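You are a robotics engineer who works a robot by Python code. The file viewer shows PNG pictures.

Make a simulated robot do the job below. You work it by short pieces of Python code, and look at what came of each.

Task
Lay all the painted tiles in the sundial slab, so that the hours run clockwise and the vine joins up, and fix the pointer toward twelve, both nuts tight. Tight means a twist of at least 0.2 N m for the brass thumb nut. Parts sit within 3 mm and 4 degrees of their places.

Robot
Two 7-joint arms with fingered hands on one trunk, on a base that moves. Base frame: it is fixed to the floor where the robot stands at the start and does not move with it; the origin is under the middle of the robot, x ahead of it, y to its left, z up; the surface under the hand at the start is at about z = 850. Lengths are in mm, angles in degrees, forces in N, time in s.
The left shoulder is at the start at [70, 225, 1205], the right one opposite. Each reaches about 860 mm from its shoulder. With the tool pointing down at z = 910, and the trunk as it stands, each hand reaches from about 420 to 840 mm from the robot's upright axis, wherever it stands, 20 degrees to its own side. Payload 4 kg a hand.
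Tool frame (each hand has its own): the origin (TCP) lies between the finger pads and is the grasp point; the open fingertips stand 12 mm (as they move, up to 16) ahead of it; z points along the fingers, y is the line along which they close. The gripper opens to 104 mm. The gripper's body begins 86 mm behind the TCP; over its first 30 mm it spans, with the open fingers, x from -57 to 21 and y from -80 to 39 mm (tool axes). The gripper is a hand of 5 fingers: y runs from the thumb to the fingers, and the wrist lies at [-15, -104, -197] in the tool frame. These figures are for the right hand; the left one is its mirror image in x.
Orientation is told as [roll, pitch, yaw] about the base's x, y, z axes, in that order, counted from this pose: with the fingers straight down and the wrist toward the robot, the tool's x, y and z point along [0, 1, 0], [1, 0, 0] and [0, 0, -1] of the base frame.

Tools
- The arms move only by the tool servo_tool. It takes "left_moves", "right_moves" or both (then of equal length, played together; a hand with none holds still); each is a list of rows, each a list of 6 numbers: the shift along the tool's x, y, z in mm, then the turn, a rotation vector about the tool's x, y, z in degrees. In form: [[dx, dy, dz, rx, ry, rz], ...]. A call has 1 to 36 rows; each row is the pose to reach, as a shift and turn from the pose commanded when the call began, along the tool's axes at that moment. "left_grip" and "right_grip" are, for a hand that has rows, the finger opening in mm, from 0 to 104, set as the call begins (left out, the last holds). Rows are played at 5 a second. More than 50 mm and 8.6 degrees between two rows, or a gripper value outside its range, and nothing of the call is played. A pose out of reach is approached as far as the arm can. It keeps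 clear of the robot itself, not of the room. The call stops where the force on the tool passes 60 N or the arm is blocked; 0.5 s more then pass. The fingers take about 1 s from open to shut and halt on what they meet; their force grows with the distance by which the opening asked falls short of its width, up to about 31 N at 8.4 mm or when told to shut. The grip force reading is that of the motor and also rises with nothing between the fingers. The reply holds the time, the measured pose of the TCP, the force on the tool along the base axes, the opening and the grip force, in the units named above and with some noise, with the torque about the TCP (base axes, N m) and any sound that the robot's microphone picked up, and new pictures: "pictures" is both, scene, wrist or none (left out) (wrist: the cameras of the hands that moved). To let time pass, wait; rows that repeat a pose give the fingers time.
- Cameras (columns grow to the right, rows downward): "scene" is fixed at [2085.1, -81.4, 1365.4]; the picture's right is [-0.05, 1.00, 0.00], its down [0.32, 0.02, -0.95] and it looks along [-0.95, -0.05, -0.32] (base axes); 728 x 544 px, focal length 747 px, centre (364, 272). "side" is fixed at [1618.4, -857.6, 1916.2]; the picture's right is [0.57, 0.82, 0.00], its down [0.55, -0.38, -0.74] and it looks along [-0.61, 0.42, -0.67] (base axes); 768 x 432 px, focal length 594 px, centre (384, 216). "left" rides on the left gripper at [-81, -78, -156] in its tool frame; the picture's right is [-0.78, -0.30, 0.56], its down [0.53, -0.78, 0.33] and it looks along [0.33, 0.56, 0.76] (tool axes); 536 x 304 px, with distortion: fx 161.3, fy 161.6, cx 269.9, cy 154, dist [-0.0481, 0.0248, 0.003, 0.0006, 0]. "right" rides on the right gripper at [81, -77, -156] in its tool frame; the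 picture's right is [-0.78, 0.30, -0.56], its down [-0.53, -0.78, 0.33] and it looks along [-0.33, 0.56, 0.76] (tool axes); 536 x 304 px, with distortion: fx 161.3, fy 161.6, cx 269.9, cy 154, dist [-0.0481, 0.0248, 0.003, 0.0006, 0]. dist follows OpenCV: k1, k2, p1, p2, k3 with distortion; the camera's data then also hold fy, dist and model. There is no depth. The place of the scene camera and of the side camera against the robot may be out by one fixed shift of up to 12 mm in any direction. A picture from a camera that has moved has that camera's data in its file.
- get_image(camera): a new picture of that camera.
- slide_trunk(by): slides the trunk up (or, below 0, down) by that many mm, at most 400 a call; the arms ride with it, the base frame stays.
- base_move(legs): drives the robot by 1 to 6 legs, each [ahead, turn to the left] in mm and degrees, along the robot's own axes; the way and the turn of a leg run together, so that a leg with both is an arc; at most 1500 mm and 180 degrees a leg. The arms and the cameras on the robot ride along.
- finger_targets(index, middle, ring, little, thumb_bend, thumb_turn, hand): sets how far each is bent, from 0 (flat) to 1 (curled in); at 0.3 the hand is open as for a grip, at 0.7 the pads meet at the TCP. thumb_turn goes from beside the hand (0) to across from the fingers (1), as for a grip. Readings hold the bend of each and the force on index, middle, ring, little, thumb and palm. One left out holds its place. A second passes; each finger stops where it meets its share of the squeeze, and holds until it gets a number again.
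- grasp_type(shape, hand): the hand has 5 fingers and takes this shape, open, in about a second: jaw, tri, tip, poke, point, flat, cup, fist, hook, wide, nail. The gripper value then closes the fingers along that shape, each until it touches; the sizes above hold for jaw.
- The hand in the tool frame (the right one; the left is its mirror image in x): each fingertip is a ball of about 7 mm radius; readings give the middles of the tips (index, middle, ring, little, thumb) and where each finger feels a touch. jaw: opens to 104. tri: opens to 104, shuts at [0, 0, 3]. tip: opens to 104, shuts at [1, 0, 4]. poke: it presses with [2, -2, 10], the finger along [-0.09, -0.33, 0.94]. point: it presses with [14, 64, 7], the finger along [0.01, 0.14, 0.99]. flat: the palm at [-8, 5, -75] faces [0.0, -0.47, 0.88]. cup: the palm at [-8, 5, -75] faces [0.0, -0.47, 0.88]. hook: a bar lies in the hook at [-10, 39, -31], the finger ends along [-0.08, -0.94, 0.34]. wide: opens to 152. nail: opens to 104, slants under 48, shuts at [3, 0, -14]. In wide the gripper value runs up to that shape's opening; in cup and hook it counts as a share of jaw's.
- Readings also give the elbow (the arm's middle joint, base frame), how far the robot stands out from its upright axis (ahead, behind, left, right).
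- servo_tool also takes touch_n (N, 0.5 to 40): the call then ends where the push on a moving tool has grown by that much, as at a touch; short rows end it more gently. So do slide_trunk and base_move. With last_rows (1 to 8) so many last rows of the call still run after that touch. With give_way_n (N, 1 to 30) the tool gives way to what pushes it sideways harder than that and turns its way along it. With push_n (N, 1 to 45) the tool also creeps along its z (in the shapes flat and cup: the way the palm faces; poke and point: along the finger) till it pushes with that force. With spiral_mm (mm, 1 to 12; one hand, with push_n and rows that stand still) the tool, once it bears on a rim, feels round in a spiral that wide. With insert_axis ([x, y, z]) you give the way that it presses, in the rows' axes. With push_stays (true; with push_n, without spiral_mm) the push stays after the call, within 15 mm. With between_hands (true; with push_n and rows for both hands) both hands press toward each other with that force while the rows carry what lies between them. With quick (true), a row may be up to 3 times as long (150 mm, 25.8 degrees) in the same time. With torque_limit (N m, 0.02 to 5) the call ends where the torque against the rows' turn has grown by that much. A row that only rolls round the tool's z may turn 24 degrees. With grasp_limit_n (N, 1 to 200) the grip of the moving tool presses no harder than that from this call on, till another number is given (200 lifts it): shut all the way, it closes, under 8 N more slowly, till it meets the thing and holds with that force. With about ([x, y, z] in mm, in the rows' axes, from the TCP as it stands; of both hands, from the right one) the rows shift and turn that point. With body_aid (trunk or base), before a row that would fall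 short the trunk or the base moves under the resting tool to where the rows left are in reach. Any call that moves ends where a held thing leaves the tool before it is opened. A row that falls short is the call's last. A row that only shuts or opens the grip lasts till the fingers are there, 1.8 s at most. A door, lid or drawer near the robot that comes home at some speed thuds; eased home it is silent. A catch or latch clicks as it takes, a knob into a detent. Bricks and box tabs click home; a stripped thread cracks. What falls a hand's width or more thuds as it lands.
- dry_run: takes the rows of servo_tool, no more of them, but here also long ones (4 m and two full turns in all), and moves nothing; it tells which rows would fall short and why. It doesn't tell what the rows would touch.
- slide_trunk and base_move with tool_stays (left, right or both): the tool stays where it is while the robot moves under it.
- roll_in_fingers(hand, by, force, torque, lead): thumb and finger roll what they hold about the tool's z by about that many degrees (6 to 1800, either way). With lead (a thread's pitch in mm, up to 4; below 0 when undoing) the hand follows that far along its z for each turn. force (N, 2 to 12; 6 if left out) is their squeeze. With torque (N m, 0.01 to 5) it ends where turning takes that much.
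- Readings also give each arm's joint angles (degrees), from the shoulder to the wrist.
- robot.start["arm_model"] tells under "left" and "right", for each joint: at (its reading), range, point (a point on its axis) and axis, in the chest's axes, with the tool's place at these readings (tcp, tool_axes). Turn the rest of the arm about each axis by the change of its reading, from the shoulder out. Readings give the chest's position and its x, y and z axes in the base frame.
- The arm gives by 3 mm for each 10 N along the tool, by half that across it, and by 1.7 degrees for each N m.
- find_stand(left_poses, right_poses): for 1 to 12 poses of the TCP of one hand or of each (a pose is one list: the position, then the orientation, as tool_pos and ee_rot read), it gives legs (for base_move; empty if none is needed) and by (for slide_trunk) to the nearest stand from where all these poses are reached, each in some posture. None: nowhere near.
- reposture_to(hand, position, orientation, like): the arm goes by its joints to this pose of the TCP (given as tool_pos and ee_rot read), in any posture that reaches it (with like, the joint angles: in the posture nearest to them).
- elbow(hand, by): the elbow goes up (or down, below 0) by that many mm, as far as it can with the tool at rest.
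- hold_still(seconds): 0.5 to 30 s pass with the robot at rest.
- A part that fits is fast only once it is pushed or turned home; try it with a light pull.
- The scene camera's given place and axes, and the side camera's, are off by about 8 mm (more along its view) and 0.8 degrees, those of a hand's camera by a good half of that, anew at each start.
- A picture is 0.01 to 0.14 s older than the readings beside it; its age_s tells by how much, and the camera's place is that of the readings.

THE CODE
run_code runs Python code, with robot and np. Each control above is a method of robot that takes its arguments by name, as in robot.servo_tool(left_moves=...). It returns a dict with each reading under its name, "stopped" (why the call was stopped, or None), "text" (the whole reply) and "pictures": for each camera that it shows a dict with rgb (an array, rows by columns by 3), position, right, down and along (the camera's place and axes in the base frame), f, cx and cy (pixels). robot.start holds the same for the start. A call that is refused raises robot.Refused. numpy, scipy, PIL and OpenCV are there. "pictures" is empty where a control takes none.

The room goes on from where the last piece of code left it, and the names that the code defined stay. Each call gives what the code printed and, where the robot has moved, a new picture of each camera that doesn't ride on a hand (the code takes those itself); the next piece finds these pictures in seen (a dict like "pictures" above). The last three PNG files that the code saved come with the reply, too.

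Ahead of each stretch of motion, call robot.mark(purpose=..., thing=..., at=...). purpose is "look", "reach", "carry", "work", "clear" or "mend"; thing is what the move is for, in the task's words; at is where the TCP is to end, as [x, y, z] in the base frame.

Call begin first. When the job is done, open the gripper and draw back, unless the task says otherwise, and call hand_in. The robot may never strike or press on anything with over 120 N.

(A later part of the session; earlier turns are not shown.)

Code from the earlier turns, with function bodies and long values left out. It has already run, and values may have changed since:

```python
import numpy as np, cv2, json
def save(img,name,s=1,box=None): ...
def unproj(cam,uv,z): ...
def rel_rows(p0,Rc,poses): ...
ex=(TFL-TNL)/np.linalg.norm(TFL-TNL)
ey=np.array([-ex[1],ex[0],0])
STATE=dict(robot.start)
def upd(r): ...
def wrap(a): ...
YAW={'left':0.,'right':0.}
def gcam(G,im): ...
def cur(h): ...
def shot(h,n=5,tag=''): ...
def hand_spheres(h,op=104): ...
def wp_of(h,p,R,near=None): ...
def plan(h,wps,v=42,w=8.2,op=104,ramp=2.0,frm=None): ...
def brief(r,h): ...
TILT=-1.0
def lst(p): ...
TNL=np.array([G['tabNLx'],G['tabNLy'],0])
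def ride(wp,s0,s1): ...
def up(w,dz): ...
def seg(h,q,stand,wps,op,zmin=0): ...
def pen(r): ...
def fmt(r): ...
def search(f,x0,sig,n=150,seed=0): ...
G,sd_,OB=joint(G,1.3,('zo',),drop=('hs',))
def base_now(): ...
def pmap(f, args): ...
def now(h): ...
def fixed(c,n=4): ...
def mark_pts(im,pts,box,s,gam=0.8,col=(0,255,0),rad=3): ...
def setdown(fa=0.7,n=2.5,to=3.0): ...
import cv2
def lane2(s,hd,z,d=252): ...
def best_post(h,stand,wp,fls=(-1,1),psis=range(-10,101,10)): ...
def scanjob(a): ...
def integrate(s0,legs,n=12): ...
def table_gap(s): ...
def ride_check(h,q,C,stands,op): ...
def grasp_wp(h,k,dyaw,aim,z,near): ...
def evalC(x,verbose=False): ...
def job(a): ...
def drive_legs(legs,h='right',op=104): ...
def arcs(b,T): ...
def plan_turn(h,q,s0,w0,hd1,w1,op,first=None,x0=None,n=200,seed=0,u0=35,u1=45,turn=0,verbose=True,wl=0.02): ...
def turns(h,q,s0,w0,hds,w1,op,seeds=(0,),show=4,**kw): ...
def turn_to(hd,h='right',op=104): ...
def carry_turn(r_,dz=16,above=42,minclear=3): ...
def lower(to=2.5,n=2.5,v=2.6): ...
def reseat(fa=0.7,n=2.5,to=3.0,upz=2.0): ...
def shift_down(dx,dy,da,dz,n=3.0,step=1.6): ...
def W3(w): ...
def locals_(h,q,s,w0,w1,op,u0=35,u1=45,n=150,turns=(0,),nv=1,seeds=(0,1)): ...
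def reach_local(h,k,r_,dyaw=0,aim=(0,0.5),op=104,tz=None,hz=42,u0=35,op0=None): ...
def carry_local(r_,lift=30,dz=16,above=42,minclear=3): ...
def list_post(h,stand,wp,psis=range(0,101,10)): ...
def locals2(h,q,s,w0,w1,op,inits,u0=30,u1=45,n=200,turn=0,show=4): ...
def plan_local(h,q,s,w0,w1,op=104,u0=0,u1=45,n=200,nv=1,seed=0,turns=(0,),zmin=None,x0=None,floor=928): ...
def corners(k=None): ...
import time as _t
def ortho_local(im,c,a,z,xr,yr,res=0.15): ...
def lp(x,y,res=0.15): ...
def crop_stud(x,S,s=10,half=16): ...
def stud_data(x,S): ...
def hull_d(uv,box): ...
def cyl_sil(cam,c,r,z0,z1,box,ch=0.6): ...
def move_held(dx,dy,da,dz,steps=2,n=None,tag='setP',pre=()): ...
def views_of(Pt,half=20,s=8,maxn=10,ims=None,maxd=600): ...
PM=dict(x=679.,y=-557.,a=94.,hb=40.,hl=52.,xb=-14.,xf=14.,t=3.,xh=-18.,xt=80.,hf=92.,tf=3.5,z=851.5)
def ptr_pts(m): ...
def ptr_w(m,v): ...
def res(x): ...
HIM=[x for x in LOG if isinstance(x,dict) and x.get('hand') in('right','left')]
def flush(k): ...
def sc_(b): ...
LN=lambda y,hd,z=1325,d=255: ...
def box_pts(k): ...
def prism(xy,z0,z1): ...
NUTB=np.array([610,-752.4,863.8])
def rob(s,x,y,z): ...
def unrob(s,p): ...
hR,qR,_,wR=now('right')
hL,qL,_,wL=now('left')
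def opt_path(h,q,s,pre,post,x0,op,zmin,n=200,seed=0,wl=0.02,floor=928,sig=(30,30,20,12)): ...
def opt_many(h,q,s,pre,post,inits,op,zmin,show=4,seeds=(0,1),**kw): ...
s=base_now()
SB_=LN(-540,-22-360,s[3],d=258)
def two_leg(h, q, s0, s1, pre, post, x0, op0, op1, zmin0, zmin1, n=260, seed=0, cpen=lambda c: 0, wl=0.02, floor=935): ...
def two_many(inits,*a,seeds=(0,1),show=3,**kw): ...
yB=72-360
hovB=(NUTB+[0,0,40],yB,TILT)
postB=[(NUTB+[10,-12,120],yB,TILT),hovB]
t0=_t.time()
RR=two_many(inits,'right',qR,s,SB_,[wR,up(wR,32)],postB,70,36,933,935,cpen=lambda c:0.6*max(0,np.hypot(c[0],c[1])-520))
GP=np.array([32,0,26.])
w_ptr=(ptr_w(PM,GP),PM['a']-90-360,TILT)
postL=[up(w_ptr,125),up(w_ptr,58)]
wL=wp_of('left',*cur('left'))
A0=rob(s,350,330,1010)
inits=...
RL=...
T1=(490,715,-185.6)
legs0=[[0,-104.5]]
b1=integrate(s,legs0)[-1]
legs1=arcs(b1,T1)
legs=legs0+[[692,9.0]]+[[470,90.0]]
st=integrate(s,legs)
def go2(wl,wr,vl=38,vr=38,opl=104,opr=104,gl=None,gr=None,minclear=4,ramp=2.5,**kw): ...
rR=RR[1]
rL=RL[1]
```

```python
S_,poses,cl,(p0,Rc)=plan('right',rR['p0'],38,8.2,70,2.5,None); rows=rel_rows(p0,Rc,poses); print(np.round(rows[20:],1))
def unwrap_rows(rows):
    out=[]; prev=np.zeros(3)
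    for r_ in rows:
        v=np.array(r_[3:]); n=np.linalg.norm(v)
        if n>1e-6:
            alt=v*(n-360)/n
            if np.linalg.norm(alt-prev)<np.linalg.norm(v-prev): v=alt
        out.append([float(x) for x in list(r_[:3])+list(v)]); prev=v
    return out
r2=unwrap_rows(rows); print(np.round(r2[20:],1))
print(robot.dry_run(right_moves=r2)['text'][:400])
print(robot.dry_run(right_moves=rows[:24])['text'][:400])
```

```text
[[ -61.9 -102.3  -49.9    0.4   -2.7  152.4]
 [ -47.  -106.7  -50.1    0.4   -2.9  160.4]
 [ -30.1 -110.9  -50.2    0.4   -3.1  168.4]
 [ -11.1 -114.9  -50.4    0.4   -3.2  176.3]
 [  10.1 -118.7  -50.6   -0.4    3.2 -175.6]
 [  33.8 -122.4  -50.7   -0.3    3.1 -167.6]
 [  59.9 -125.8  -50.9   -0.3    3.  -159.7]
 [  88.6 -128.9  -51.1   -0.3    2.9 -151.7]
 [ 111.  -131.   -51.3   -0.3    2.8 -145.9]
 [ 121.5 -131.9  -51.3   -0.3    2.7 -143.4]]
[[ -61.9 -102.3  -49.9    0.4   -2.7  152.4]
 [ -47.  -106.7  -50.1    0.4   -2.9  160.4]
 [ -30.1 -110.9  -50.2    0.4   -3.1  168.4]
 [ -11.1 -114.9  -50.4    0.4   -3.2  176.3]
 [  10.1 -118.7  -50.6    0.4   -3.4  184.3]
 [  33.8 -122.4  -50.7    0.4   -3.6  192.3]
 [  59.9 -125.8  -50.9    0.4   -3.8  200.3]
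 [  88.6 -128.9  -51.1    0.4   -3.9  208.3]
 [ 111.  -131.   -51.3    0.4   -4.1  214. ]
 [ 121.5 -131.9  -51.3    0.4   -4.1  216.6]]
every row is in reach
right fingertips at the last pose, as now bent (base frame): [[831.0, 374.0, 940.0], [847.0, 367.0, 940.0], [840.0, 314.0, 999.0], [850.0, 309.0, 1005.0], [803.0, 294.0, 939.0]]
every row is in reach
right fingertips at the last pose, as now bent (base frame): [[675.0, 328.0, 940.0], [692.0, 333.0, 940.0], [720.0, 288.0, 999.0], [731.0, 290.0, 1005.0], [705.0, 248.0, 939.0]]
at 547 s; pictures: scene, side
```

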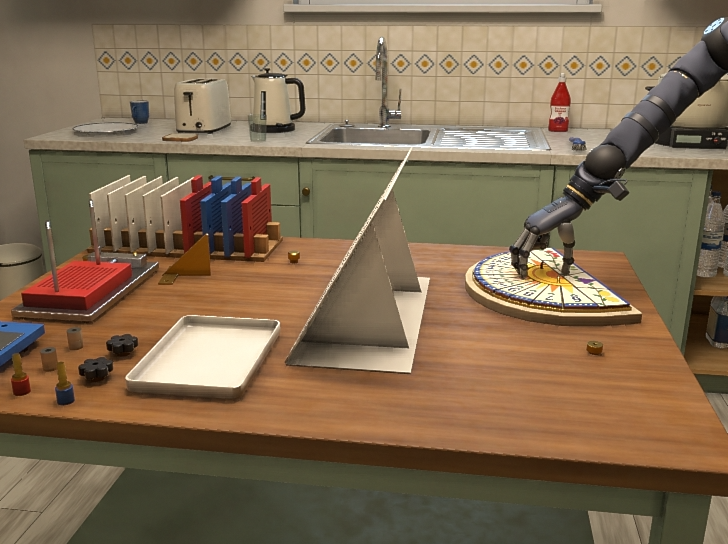

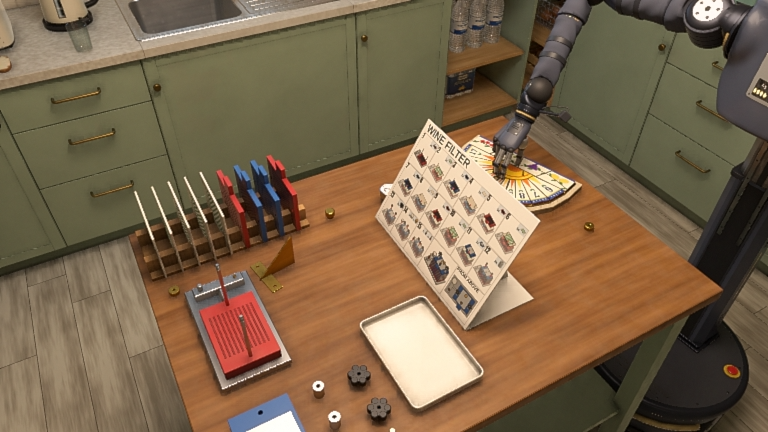

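```python
if 'rel_rows0' not in globals(): rel_rows0=rel_rows
def rel_rows(p0,Rc,poses): return unwrap_rows(rel_rows0(p0,Rc,poses))
robot.mark(purpose='clear',thing='sun tile',at=lst(rR['p0'][-1][0]))
r=go2(rL['p0'],rR['p0'],vl=12,vr=38,opl=70,opr=70,minclear=2)
imo=shot('right',6,'over1'); save(np.clip(cv2.resize(imo['rgbf'],None,fx=2.5,fy=2.5,interpolation=cv2.INTER_CUBIC),0,255).astype(np.uint8),'a.png')
print(STATE['stands out'])
```

```text
left 15 (311.3, 'cardfoot', 0.95)
right 30 (28.5, 'stud2', 0.09)
t 553.9  | [1479.8  218.1 1073.9] yaw -128.1 read [1481.0, 218.2, 1073.2] F [-0.8, -0.4, -0.4] gap 70.5 ff [0.0, 0.0, 0.0] q [ 74  95 -88 134  81 -41   1] elb [1732  539 1329] 
t 553.9  | [821.7 330.  942.7] yaw 64.7 read [821.7, 332.1, 944.7] F [0.3, 0.5, 0.3] gap 73.0 ff [0.0, 0.0, 0.1] q [ 50  79 -81 112 -76  86  54] elb [ 635  461 1276] 
[450.0, 270.0, 623.0, 613.0]
at 554 s; pictures: scene, side, a.png
```

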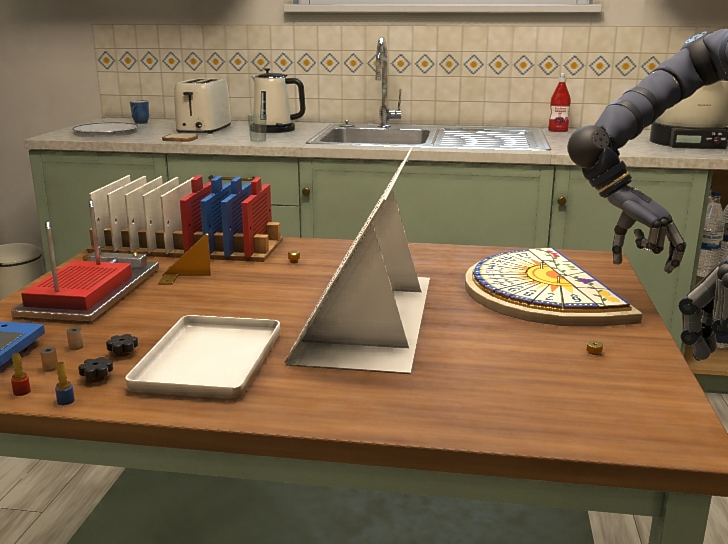

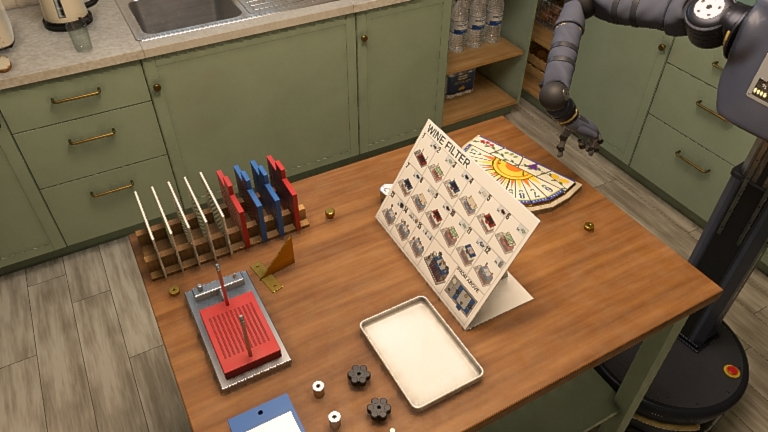

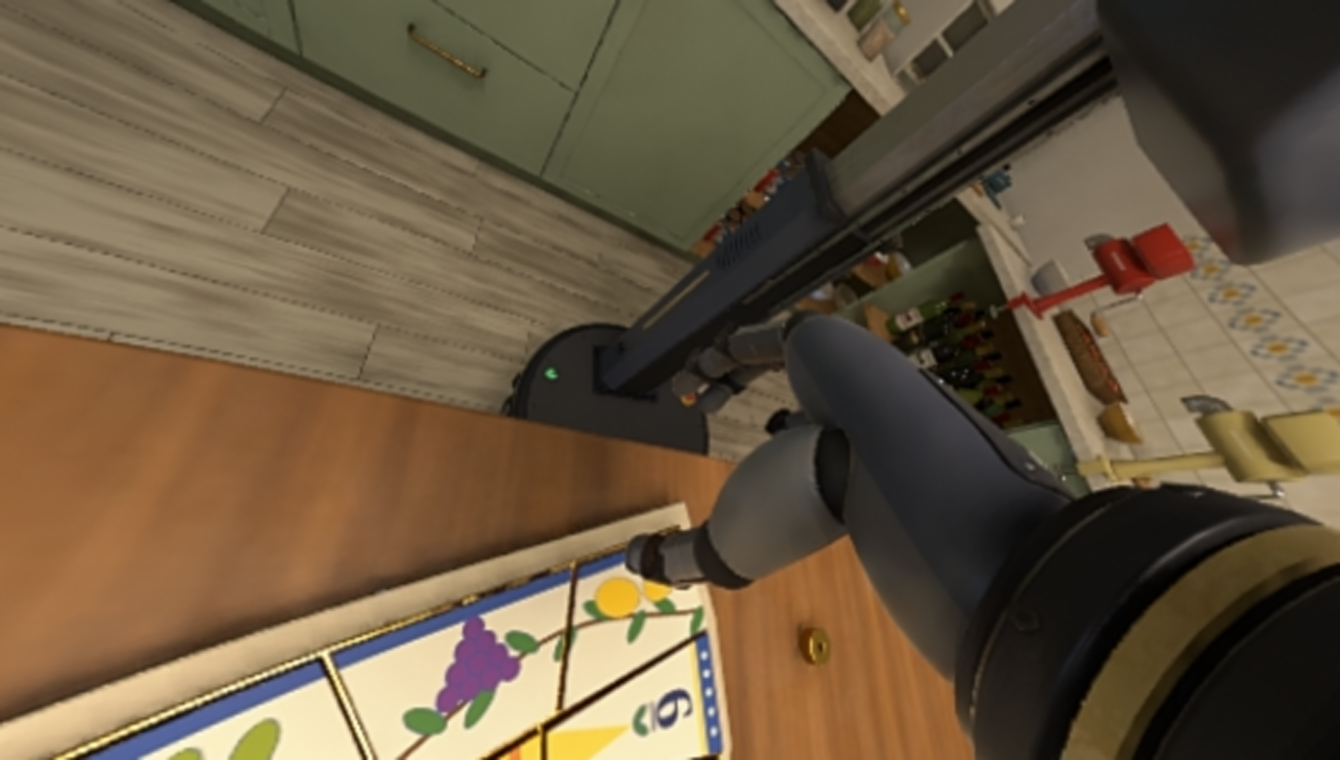

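```python
sc=fixed('scene'); sd=fixed('side'); P0=np.array([[0,0,0.]])+[700,0,0]
save(mark_pts(sc,P0,(460,238,645,328),8),'a.png'); save(mark_pts(sd,P0,(455,128,590,215),10),'b.png')
s=base_now(); legs=[[0,-105],[692,9.0],[470,90.0]]; st=integrate(s,legs); e=st[-1]; print(np.round(e))
SBx=LN(-540,-95.6,s[3],d=260); l2=arcs((e[0],e[1],wrap(e[2]),e[3]),SBx); print(l2); st2=integrate(e,l2+[[0,73]])
for h in ('left','right'):
    for S_ in (st,[s]+st2): print(h,ride_check(h,np.array(STATE[h+'_joint angles']),wp_of(h,*cur(h)),S_,70))
```

```text
[ 170.  443.  -96. 1326.]
[[np.float64(492.7), np.float64(4.2)], [np.float64(492.7), np.float64(-4.3)]]
left ((np.float64(129.36601576833442), 'card'), (np.float64(133.58537899394298), 'card'), array([257., 292.]))
left ((np.float64(117.86216300797659), 'card'), (np.float64(51.15461324825969), 'racktab'), array([257., 292.]))
right ((np.float64(198.66578636233635), 'table'), (np.float64(83.88871349001704), 'stud1'), array([257., 292.]))
right ((np.float64(198.66578636233635), 'table'), (np.float64(83.88871349001704), 'stud1'), array([257., 292.]))
at 554 s; pictures: a.png, b.png
```

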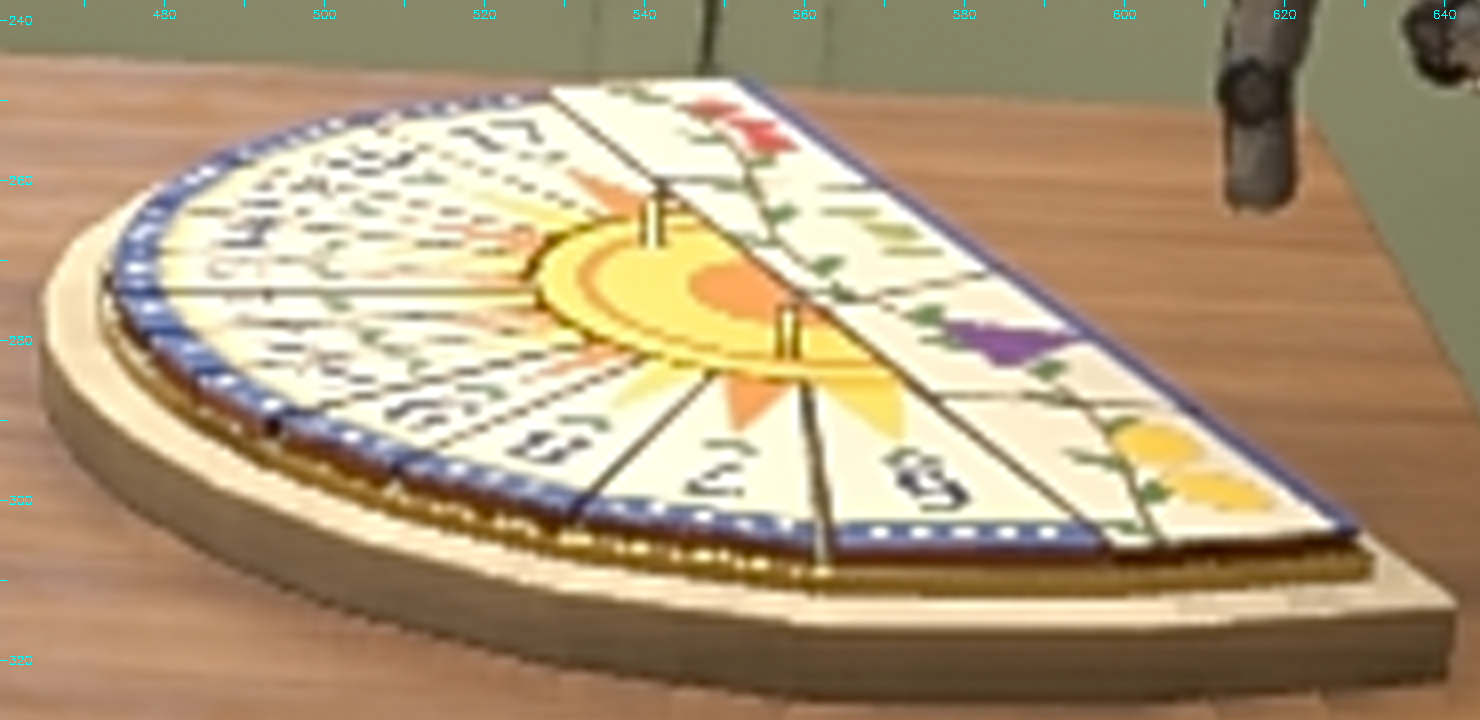

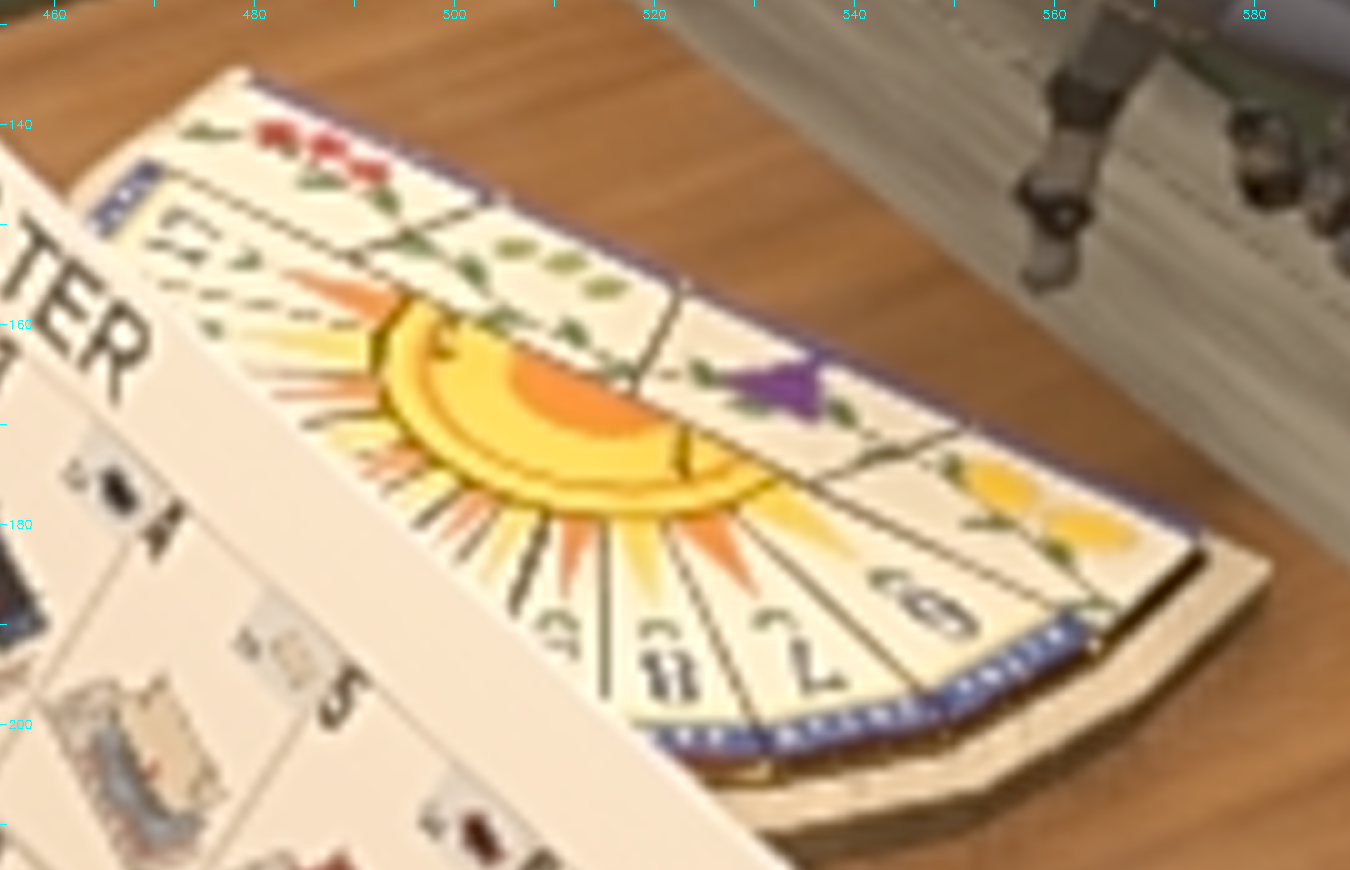

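```python
robot.mark(purpose='reach',thing='brass thumb nut',at=lst(NUTB))
drive_legs([[0,-105.5],[692,9.0],[470,91.0]],'left',70)
print(base_now())
```

```text
ride (np.float64(139.3558192841778), 'card') (np.float64(143.5594627885253), 'card') [257. 292.]
legs [[0, -105.5], [692, 9.0], [470, 91.0]] -> [1179.5, 602.1, -162.4] stopped in leg 1: the robot was blocked (the scanner: something stands in the base's way); the commanded pose is now the measured one planned [172. 450. -95.] [266. 301.]
Traceback (most recent call last):
  File "code234", line 2, in <module>
    drive_legs([[0,-105.5],[692,9.0],[470,91.0]],'left',70)
    ~~~~~~~~~~^^^^^^^^^^^^^^^^^^^^^^^^^^^^^^^^^^^^^^^^^^^^^
  File "code157", line 8, in drive_legs
    if r['stopped']: raise Exception(r['stopped'])
                     ^^^^^^^^^^^^^^^^^^^^^^^^^^^^^
Exception: stopped in leg 1: the robot was blocked (the scanner: something stands in the base's way); the commanded pose is now the measured one
at 562 s; pictures: scene, side
```

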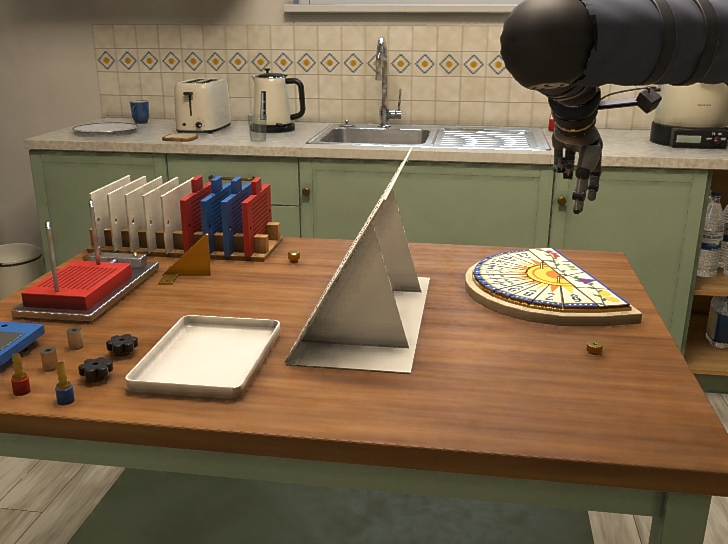

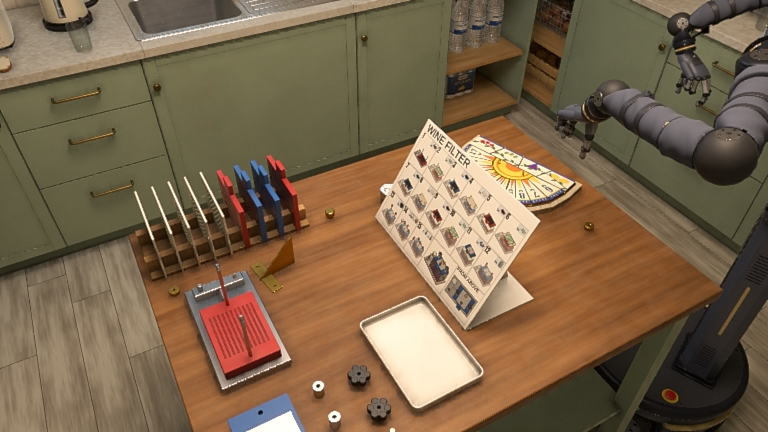

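```python
print(STATE.get('text','')[:1500])
sd=fixed('side'); s=base_now()
ring=np.array([[s[0]+270*np.cos(a),s[1]+270*np.sin(a),z] for a in np.radians(np.arange(0,360,15)) for z in (0,200)])
legp=np.array([TNL+ex*u+ey*v+[0,0,z] for u in (764,834) for v in (-96,-26) for z in (0,200,400,600,780)])
save(mark_pts(sd,np.vstack([ring,legp]),(560,230,768,432),5,gam=0.6),'a.png')
```

```text
t: 0.0
left_tool_pos: [595.7, 111.4, 1106.1]
left_ee_rot: [0.1, 0.0, 0.1]
left_ft_force: [-0.3, -0.2, 0.5]
left_moment: [0.0, -0.01, 0.02]
left_finger_gap: 103.7
left_grip_force: 0.0
left_shape: jaw
left_bend: [0.3, 0.3, 0.3, 0.3, 0.3, 0.97]
left_finger forces: [0.0, 0.0, 0.1, 0.1, 0.1, 0.0]
left_fingertips: [[-5.9, 58.5, 2.6], [10.4, 59.2, 3.6], [27.6, 59.2, 0.6], [42.8, 58.0, -19.1], [-0.1, -58.9, 2.2]]
left_joint angles: [67.1, 19.3, -39.3, 99.7, 35.0, -110.0, 43.3]
left_elbow: [365.8, 322.4, 1099.6]
right_tool_pos: [504.5, -333.4, 1123.6]
right_ee_rot: [0.0, 0.1, 0.0]
right_ft_force: [-0.4, 0.4, -0.9]
right_moment: [-0.03, 0.0, 0.03]
right_finger_gap: 103.8
right_grip_force: 0.1
right_shape: jaw
right_bend: [0.3, 0.3, 0.3, 0.3, 0.3, 0.97]
right_finger forces: [0.1, 0.0, 0.0, 0.0, 0.0, 0.0]
right_fingertips: [[5.7, 58.2, 2.9], [-11.3, 59.2, 3.6], [-27.8, 59.6, 0.0], [-42.7, 56.5, -19.8], [-0.1, -58.7, 2.6]]
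right_joint angles: [-13.8, 123.8, 17.3, 116.7, 94.1, -47.2, 45.2]
right_elbow: [135.0, -498.5, 1386.7]
trunk travel left (down, up): [-700.0, 240.0]
robot x, y, heading: [-1.8, -3.2, -0.0]
stands out: [672.0, 270.0, 397.0, 577.0]
chest position: [-0.9, -1.9, 1205.5]
chest axes: [[1.0, 0.0, -0.0002], [0.0, 1.0, 0.0001], [0.0002, -0.0001, 1.0]]
at 562 s; pictures: a.png
```

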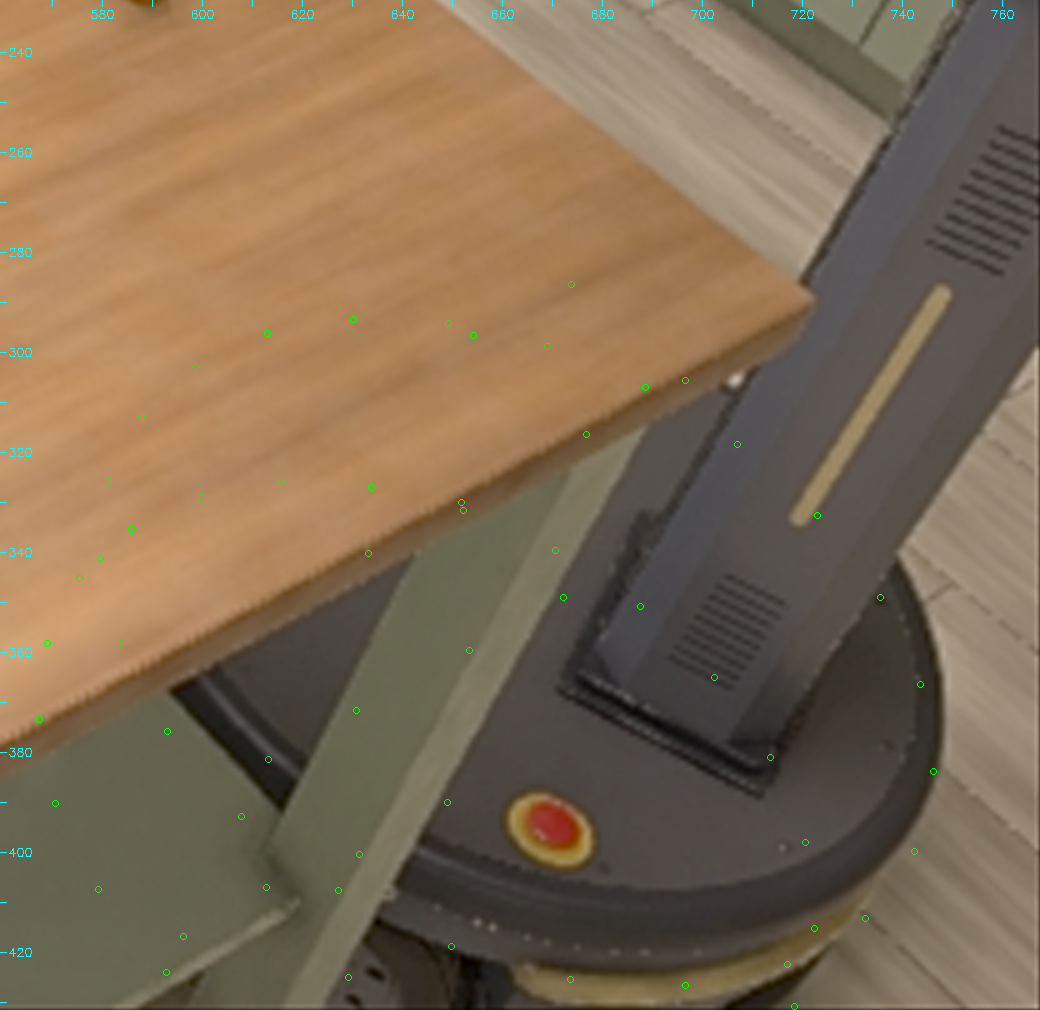

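```python
cd=gcam(G,sd); s=base_now(); print(s)
save(mark_pts(sd,P0,(595,380,700,432),12,gam=0.45),'a.png')
for uv in ((633,423),(640,428),(645,420),(660,428)):
    for z in (60,100,140): p=unproj(cd,np.array(uv,float),z); print(uv,z,np.round(unrob(s,p)),end=' | ')
    print()
for u,v in ((764,-26),(834,-26)): print(np.round(unrob(s,TNL+ex*u+ey*v)))
for i,x in enumerate(HIM):
    if 'stand' in x and abs(x['stand'][0])<300 and i%6==0: print(np.round(x['stand'][:3]).astype(int).tolist(),np.round(table_gap(x['stand'])),end='; ')
save(mark_pts(imo,P0,(180,100,320,200),8,gam=0.55),'b.png')
```

```text
(1179.5, 602.1, -162.4, 1326.2)
(633, 423) 60 [-25. 210.  60.] | (633, 423) 100 [-24. 239. 100.] | (633, 423) 140 [-23. 267. 140.] | 
(640, 428) 60 [-51. 213.  60.] | (640, 428) 100 [-49. 242. 100.] | (640, 428) 140 [-47. 270. 140.] | 
(645, 420) 60 [-53. 174.  60.] | (645, 420) 100 [-52. 203. 100.] | (645, 420) 140 [-50. 233. 140.] | 
(660, 428) 60 [-103.  171.   60.] | (660, 428) 100 [-101.  201.  100.] | (660, 428) 140 [-98. 230. 140.] | 
[ 49. 297.  -0.]
[-15. 324.  -0.]
[-1, -2, 0] [424. 572.]; [166, -24, -18] [256. 456.]; [166, -26, -18] [255. 457.]; [166, -25, -18] [256. 457.]; [165, -27, -18] [256. 459.]; [166, -25, -18] [256. 457.]; [160, -189, 81] [246. 551.]; [158, -188, 80] [247. 552.]; [159, -188, 68] [247. 552.]; [140, -398, 60] [246. 382.]; [132, -437, 73] [250. 359.]; [131, -438, 73] [251. 359.]; [135, -395, 60] [250. 388.]; [160, -120, 85] [252. 533.]; [160, -120, 84] [253. 534.]; [160, -119, 84] [253. 533.];
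at 562 s; pictures: a.png, b.png
```

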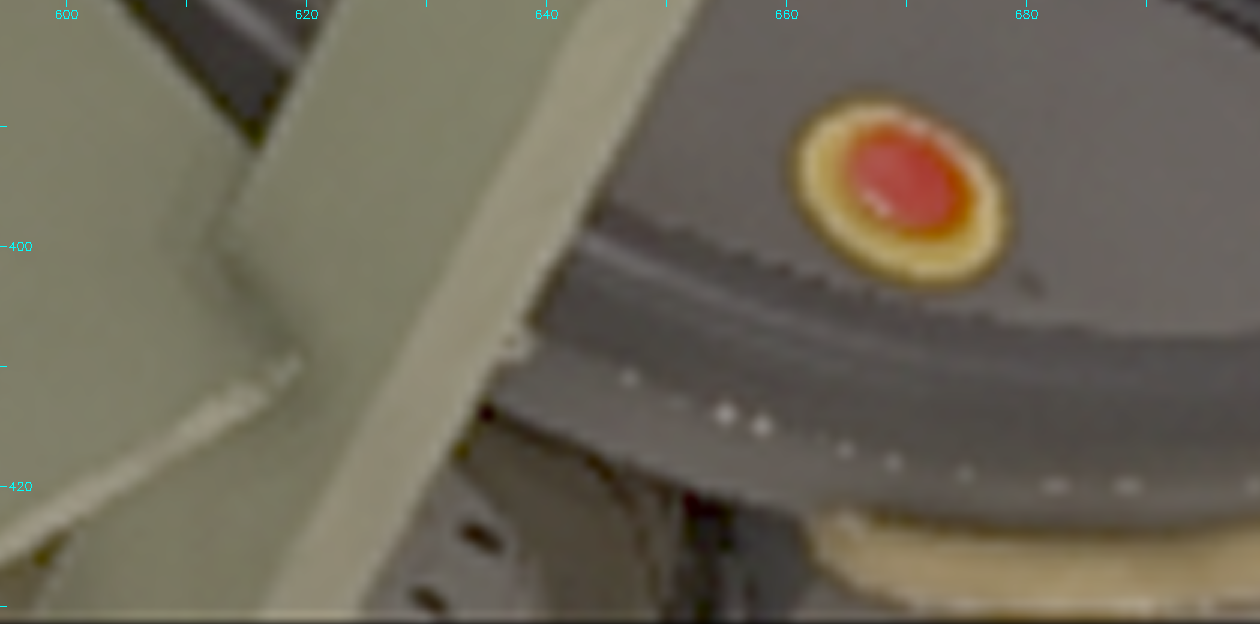

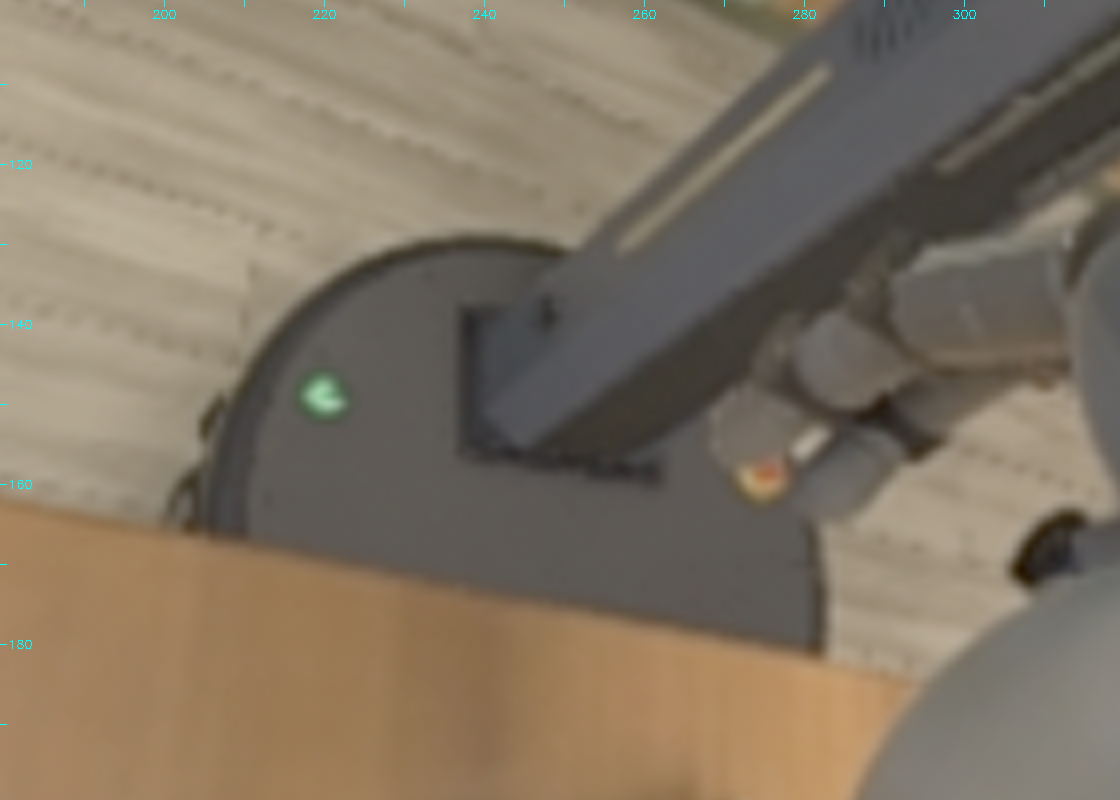

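```python
s=base_now(); legs=[[-160,-24.5],[850,1.5],[470,91]]; st=integrate(s,legs)
for i in (12,15,18,24,30,36): print(np.round(st[i][:3]),np.round(table_gap(st[i])))
for h in ('left','right'): print(h,ride_check(h,np.array(STATE[h+'_joint angles']),wp_of(h,*cur(h)),st,70))
for hh in YAW: YAW[hh]=s[2]+(-38.6 if hh=='left' else 154.2)
robot.mark(purpose='mend',thing='way to the brass thumb nut',at=lst(ride(wp_of('right',*cur('right')),s,st[12])[0]))
drive_legs(legs[:1],'left',70)
```

```text
[1338.  617. -187.] [296. 323.]
[1127.  642. -187.] [301. 351.]
[ 915.  665. -186.] [303. 465.]
[ 493.  708. -185.] [305. 332.]
[ 274.  640. -140.] [303. 340.]
[169. 436. -94.] [297. 324.]
left ((np.float64(129.37914248652743), 'card'), (np.float64(125.20448375029127), 'card'), array([266., 301.]))
right ((np.float64(198.48669612197637), 'table'), (np.float64(557.9697584309039), 'stud1'), array([266., 301.]))
ride (np.float64(159.85951914351062), 'card') (np.float64(167.92116724375433), 'stud1') [266. 301.]
legs [[-160, -24.5]] -> [1335.4, 613.8, 173.6]  planned [1338.  617. -187.] [293. 319.]
at 564 s; pictures: scene, side
```

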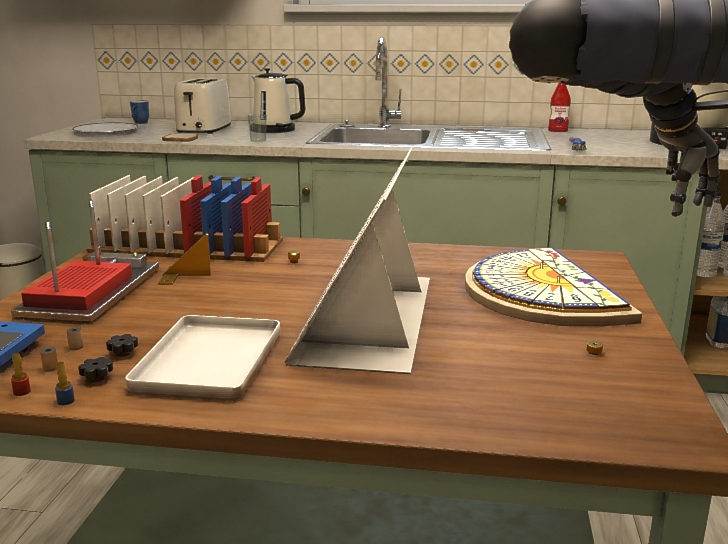

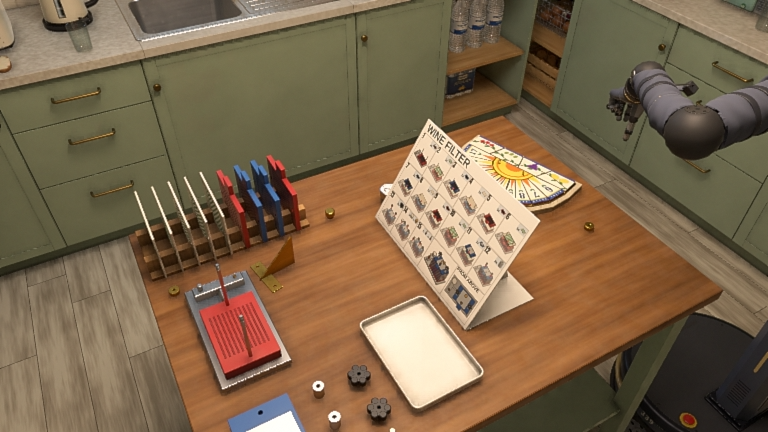

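```python
s=base_now(); legs=[[850,0.0],[490,91.5]]; st=integrate(s,legs)
for i in (2,12,15,18,21,24): print(np.round(st[i][:3]),np.round(table_gap(st[i])))
robot.mark(purpose='reach',thing='brass thumb nut',at=lst(NUTB))
drive_legs(legs,'left',70)
```

```text
[1195.  630.  174.] [295. 326.]
[491. 709. 174.] [306. 333.]
[369. 698. 196.] [309. 343.]
[262. 641. 219.] [312. 348.]
[185. 546. 242.] [314. 348.]
[151. 430. 265.] [315. 341.]
ride (np.float64(141.92741859569293), 'card') (np.float64(142.15314679947392), 'card') [293. 319.]
legs [[850, 0.0], [490, 91.5]] -> [157.7, 414.7, -93.0]  planned [151. 430. 265.] [306. 332.]
at 573 s; pictures: scene, side
```

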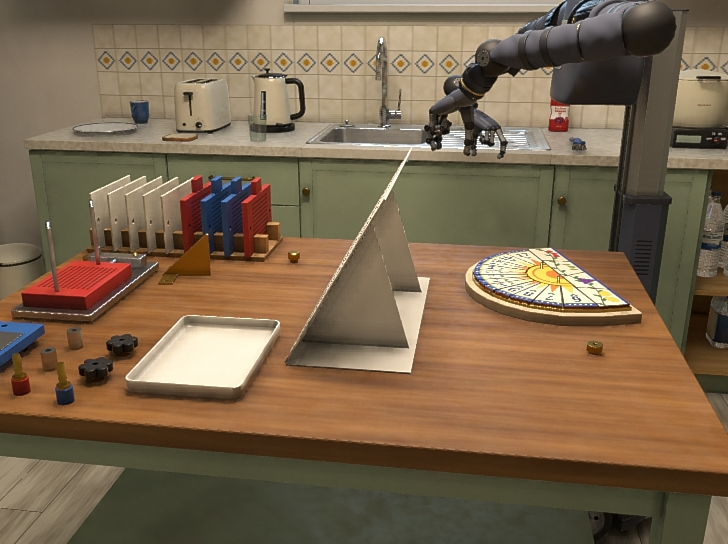

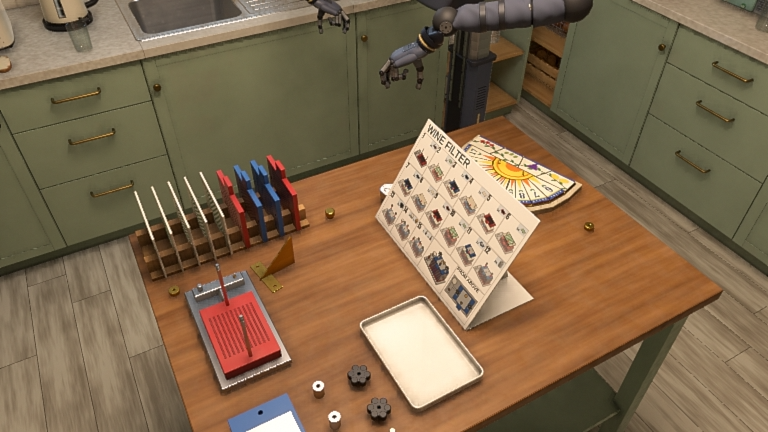

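```python
s=base_now(); print(YAW)
for y,hd in ((-500,-25),(-500,-18),(-480,-22),(-520,-20)):
    st=LN(y,hd,s[3],d=264); print(np.round(st),np.round(table_gap(st)),'R',best_post('right',st,(NUTB-[0,0,2],75,TILT)),'L',best_post('left',st,w_ptr))
SB_=LN(-505,-21,s[3],d=264)
# one arc to the stand, then the turn to face the table
def one_arc(s,T):
    d=np.array(T[:2])-s[:2]; a=wrap(np.degrees(np.arctan2(d[1],d[0]))-s[2]); L=np.linalg.norm(d)
    return [round(float(L*(np.radians(a)/np.sin(np.radians(a)) if abs(a)>0.1 else 1)),1),round(float(2*a),1)]
l1=one_arc(s,SB_); legs=[l1,[0,round(float(SB_[2]-s[2]-l1[1]),1)]]; st=integrate(s,legs); print(legs,np.round(st[-1]),np.round(np.min([table_gap(x) for x in st],0)))
for h in ('left','right'): print(h,ride_check(h,np.array(STATE[h+'_joint angles']),wp_of(h,*cur(h)),st,70))
```

```text
{'left': -131.60000000000002, 'right': 61.19999999999996}
[ 111. -500.  -25. 1326.] [264. 334.] R (45, -1, 80, 33, 5, 55) L (np.float64(20.862547779799343), -1, 60, 24, 3, 20)
[ 111. -500.  -18. 1326.] [264. 334.] R (45, -1, 80, 37, 5, 55) L (np.float64(20.862547779799115), -1, 50, 16, 3, 20)
[ 113. -480.  -22. 1326.] [264. 344.] R (45, -1, 80, 34, 5, 55) L (np.float64(20.862547779799115), -1, 50, 16, 3, 20)
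[ 109. -520.  -20. 1326.] [264. 324.] R (45, -1, 80, 37, 5, 55) L (np.float64(20.862547779799115), -1, 50, 16, 3, 20)
[[920.9, 0.2], [0, 71.8]] [ 111. -505.  -21. 1326.] [264. 329.]
left ((np.float64(117.87365007447497), 'card'), (np.float64(51.79544859903399), 'racktab'), array([264., 329.]))
right ((np.float64(197.99396909570896), 'table'), (np.float64(126.28502511507929), 'rackfoot'), array([264., 329.]))
at 573 s; pictures: none, as the robot has not moved
```

```python
drive_legs([[918,-0.2],[0,72]],'left',70)
s=base_now(); print(s,YAW,wp_of('left',*cur('left')),wp_of('right',*cur('right')))
```

```text
ride (np.float64(117.87365007447497), 'card') (np.float64(51.79544859903399), 'racktab') [267. 329.]
legs [[918, -0.2], [0, 72]] -> [108.8, -495.0, -20.9]  planned [ 108. -502.  -21.] [267. 339.]
(108.8, -495.0, -20.9, 1326.1) {'left': -59.500000000000014, 'right': 133.29999999999995} (array([ 572.0811943 , -352.38527998, 1074.783504  ]), np.float64(-59.741598571981754), np.float64(-0.8516798714842173), np.float64(0.14226589062861325)) (array([ 225.25586012, -925.37007345,  942.56339981]), np.float64(133.11730323509485), np.float64(-1.5491055301392214), np.float64(-0.2284825291750658))
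at 581 s; pictures: scene, side
```

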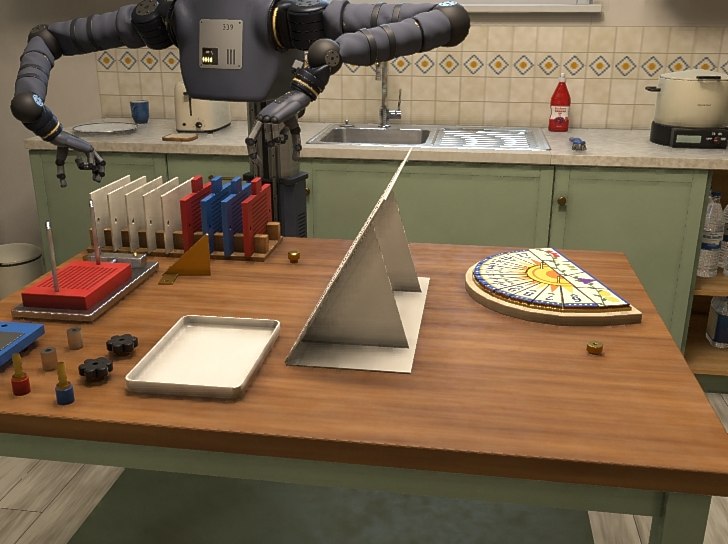

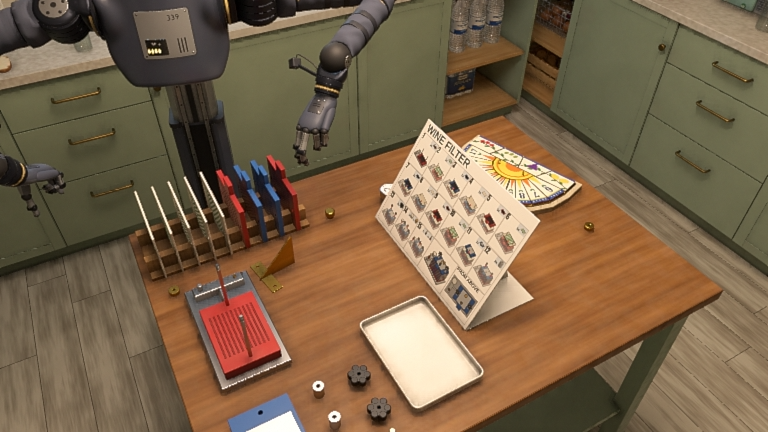

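```python
robot.mark(purpose='reach',thing='brass thumb nut',at=lst(NUTB-[0,0,2]))
r=upd(robot.grasp_type(shape='tip',hand='right')); print(r['right_fingertips'],r['right_finger_gap'],r['right_bend'])
hR,qR,s,wR=now('right'); yB=76
postB=[(NUTB+[12,-22,95],yB,TILT),(NUTB+[0,0,32],yB,TILT)]
RB_=opt_many('right',qR,s,[wR],postB,[[450,-930,990,100],[480,-912,1000,90],[420,-940,970,105]],38,900,n=120)
sc=fixed('scene'); p,R=cur('right'); Sp=hand_spheres('right',104); pw=p+Sp[:,:3]@R.T
save(mark_pts(sc,pw,(10,90,130,200),8,gam=0.5),'a.png')
```

```text
[[0.8, 58.8, 1.8], [-9.3, -3.5, -42.2], [-25.2, -7.7, -55.1], [-36.3, -8.8, -62.1], [0.6, -59.1, 2.4]] 104.0 [0.3, 0.9, 0.95, 0.96, 0.3, 0.97]
cost 44 [424, -938, 930, 120] m22(J6) arm 56 rack hand 17 manif body 222 err 1 dq 5 n 16 q [59, 23, -77, 61, -78, 61, 107]
cost 44 [451, -932, 947, 105] m27(J6) arm 56 rack hand 17 manif body 220 err 1 dq 4 n 16 q [60, 23, -78, 61, -77, 60, 107]
cost 44 [385, -902, 997, 97] m29(J6) arm 56 rack hand 17 manif body 215 err 1 dq 5 n 16 q [60, 23, -78, 61, -77, 60, 107]
cost 44 [399, -896, 999, 97] m29(J6) arm 56 rack hand 17 manif body 215 err 1 dq 4 n 16 q [60, 23, -78, 61, -77, 60, 107]
at 582 s; pictures: scene, side, a.png
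```

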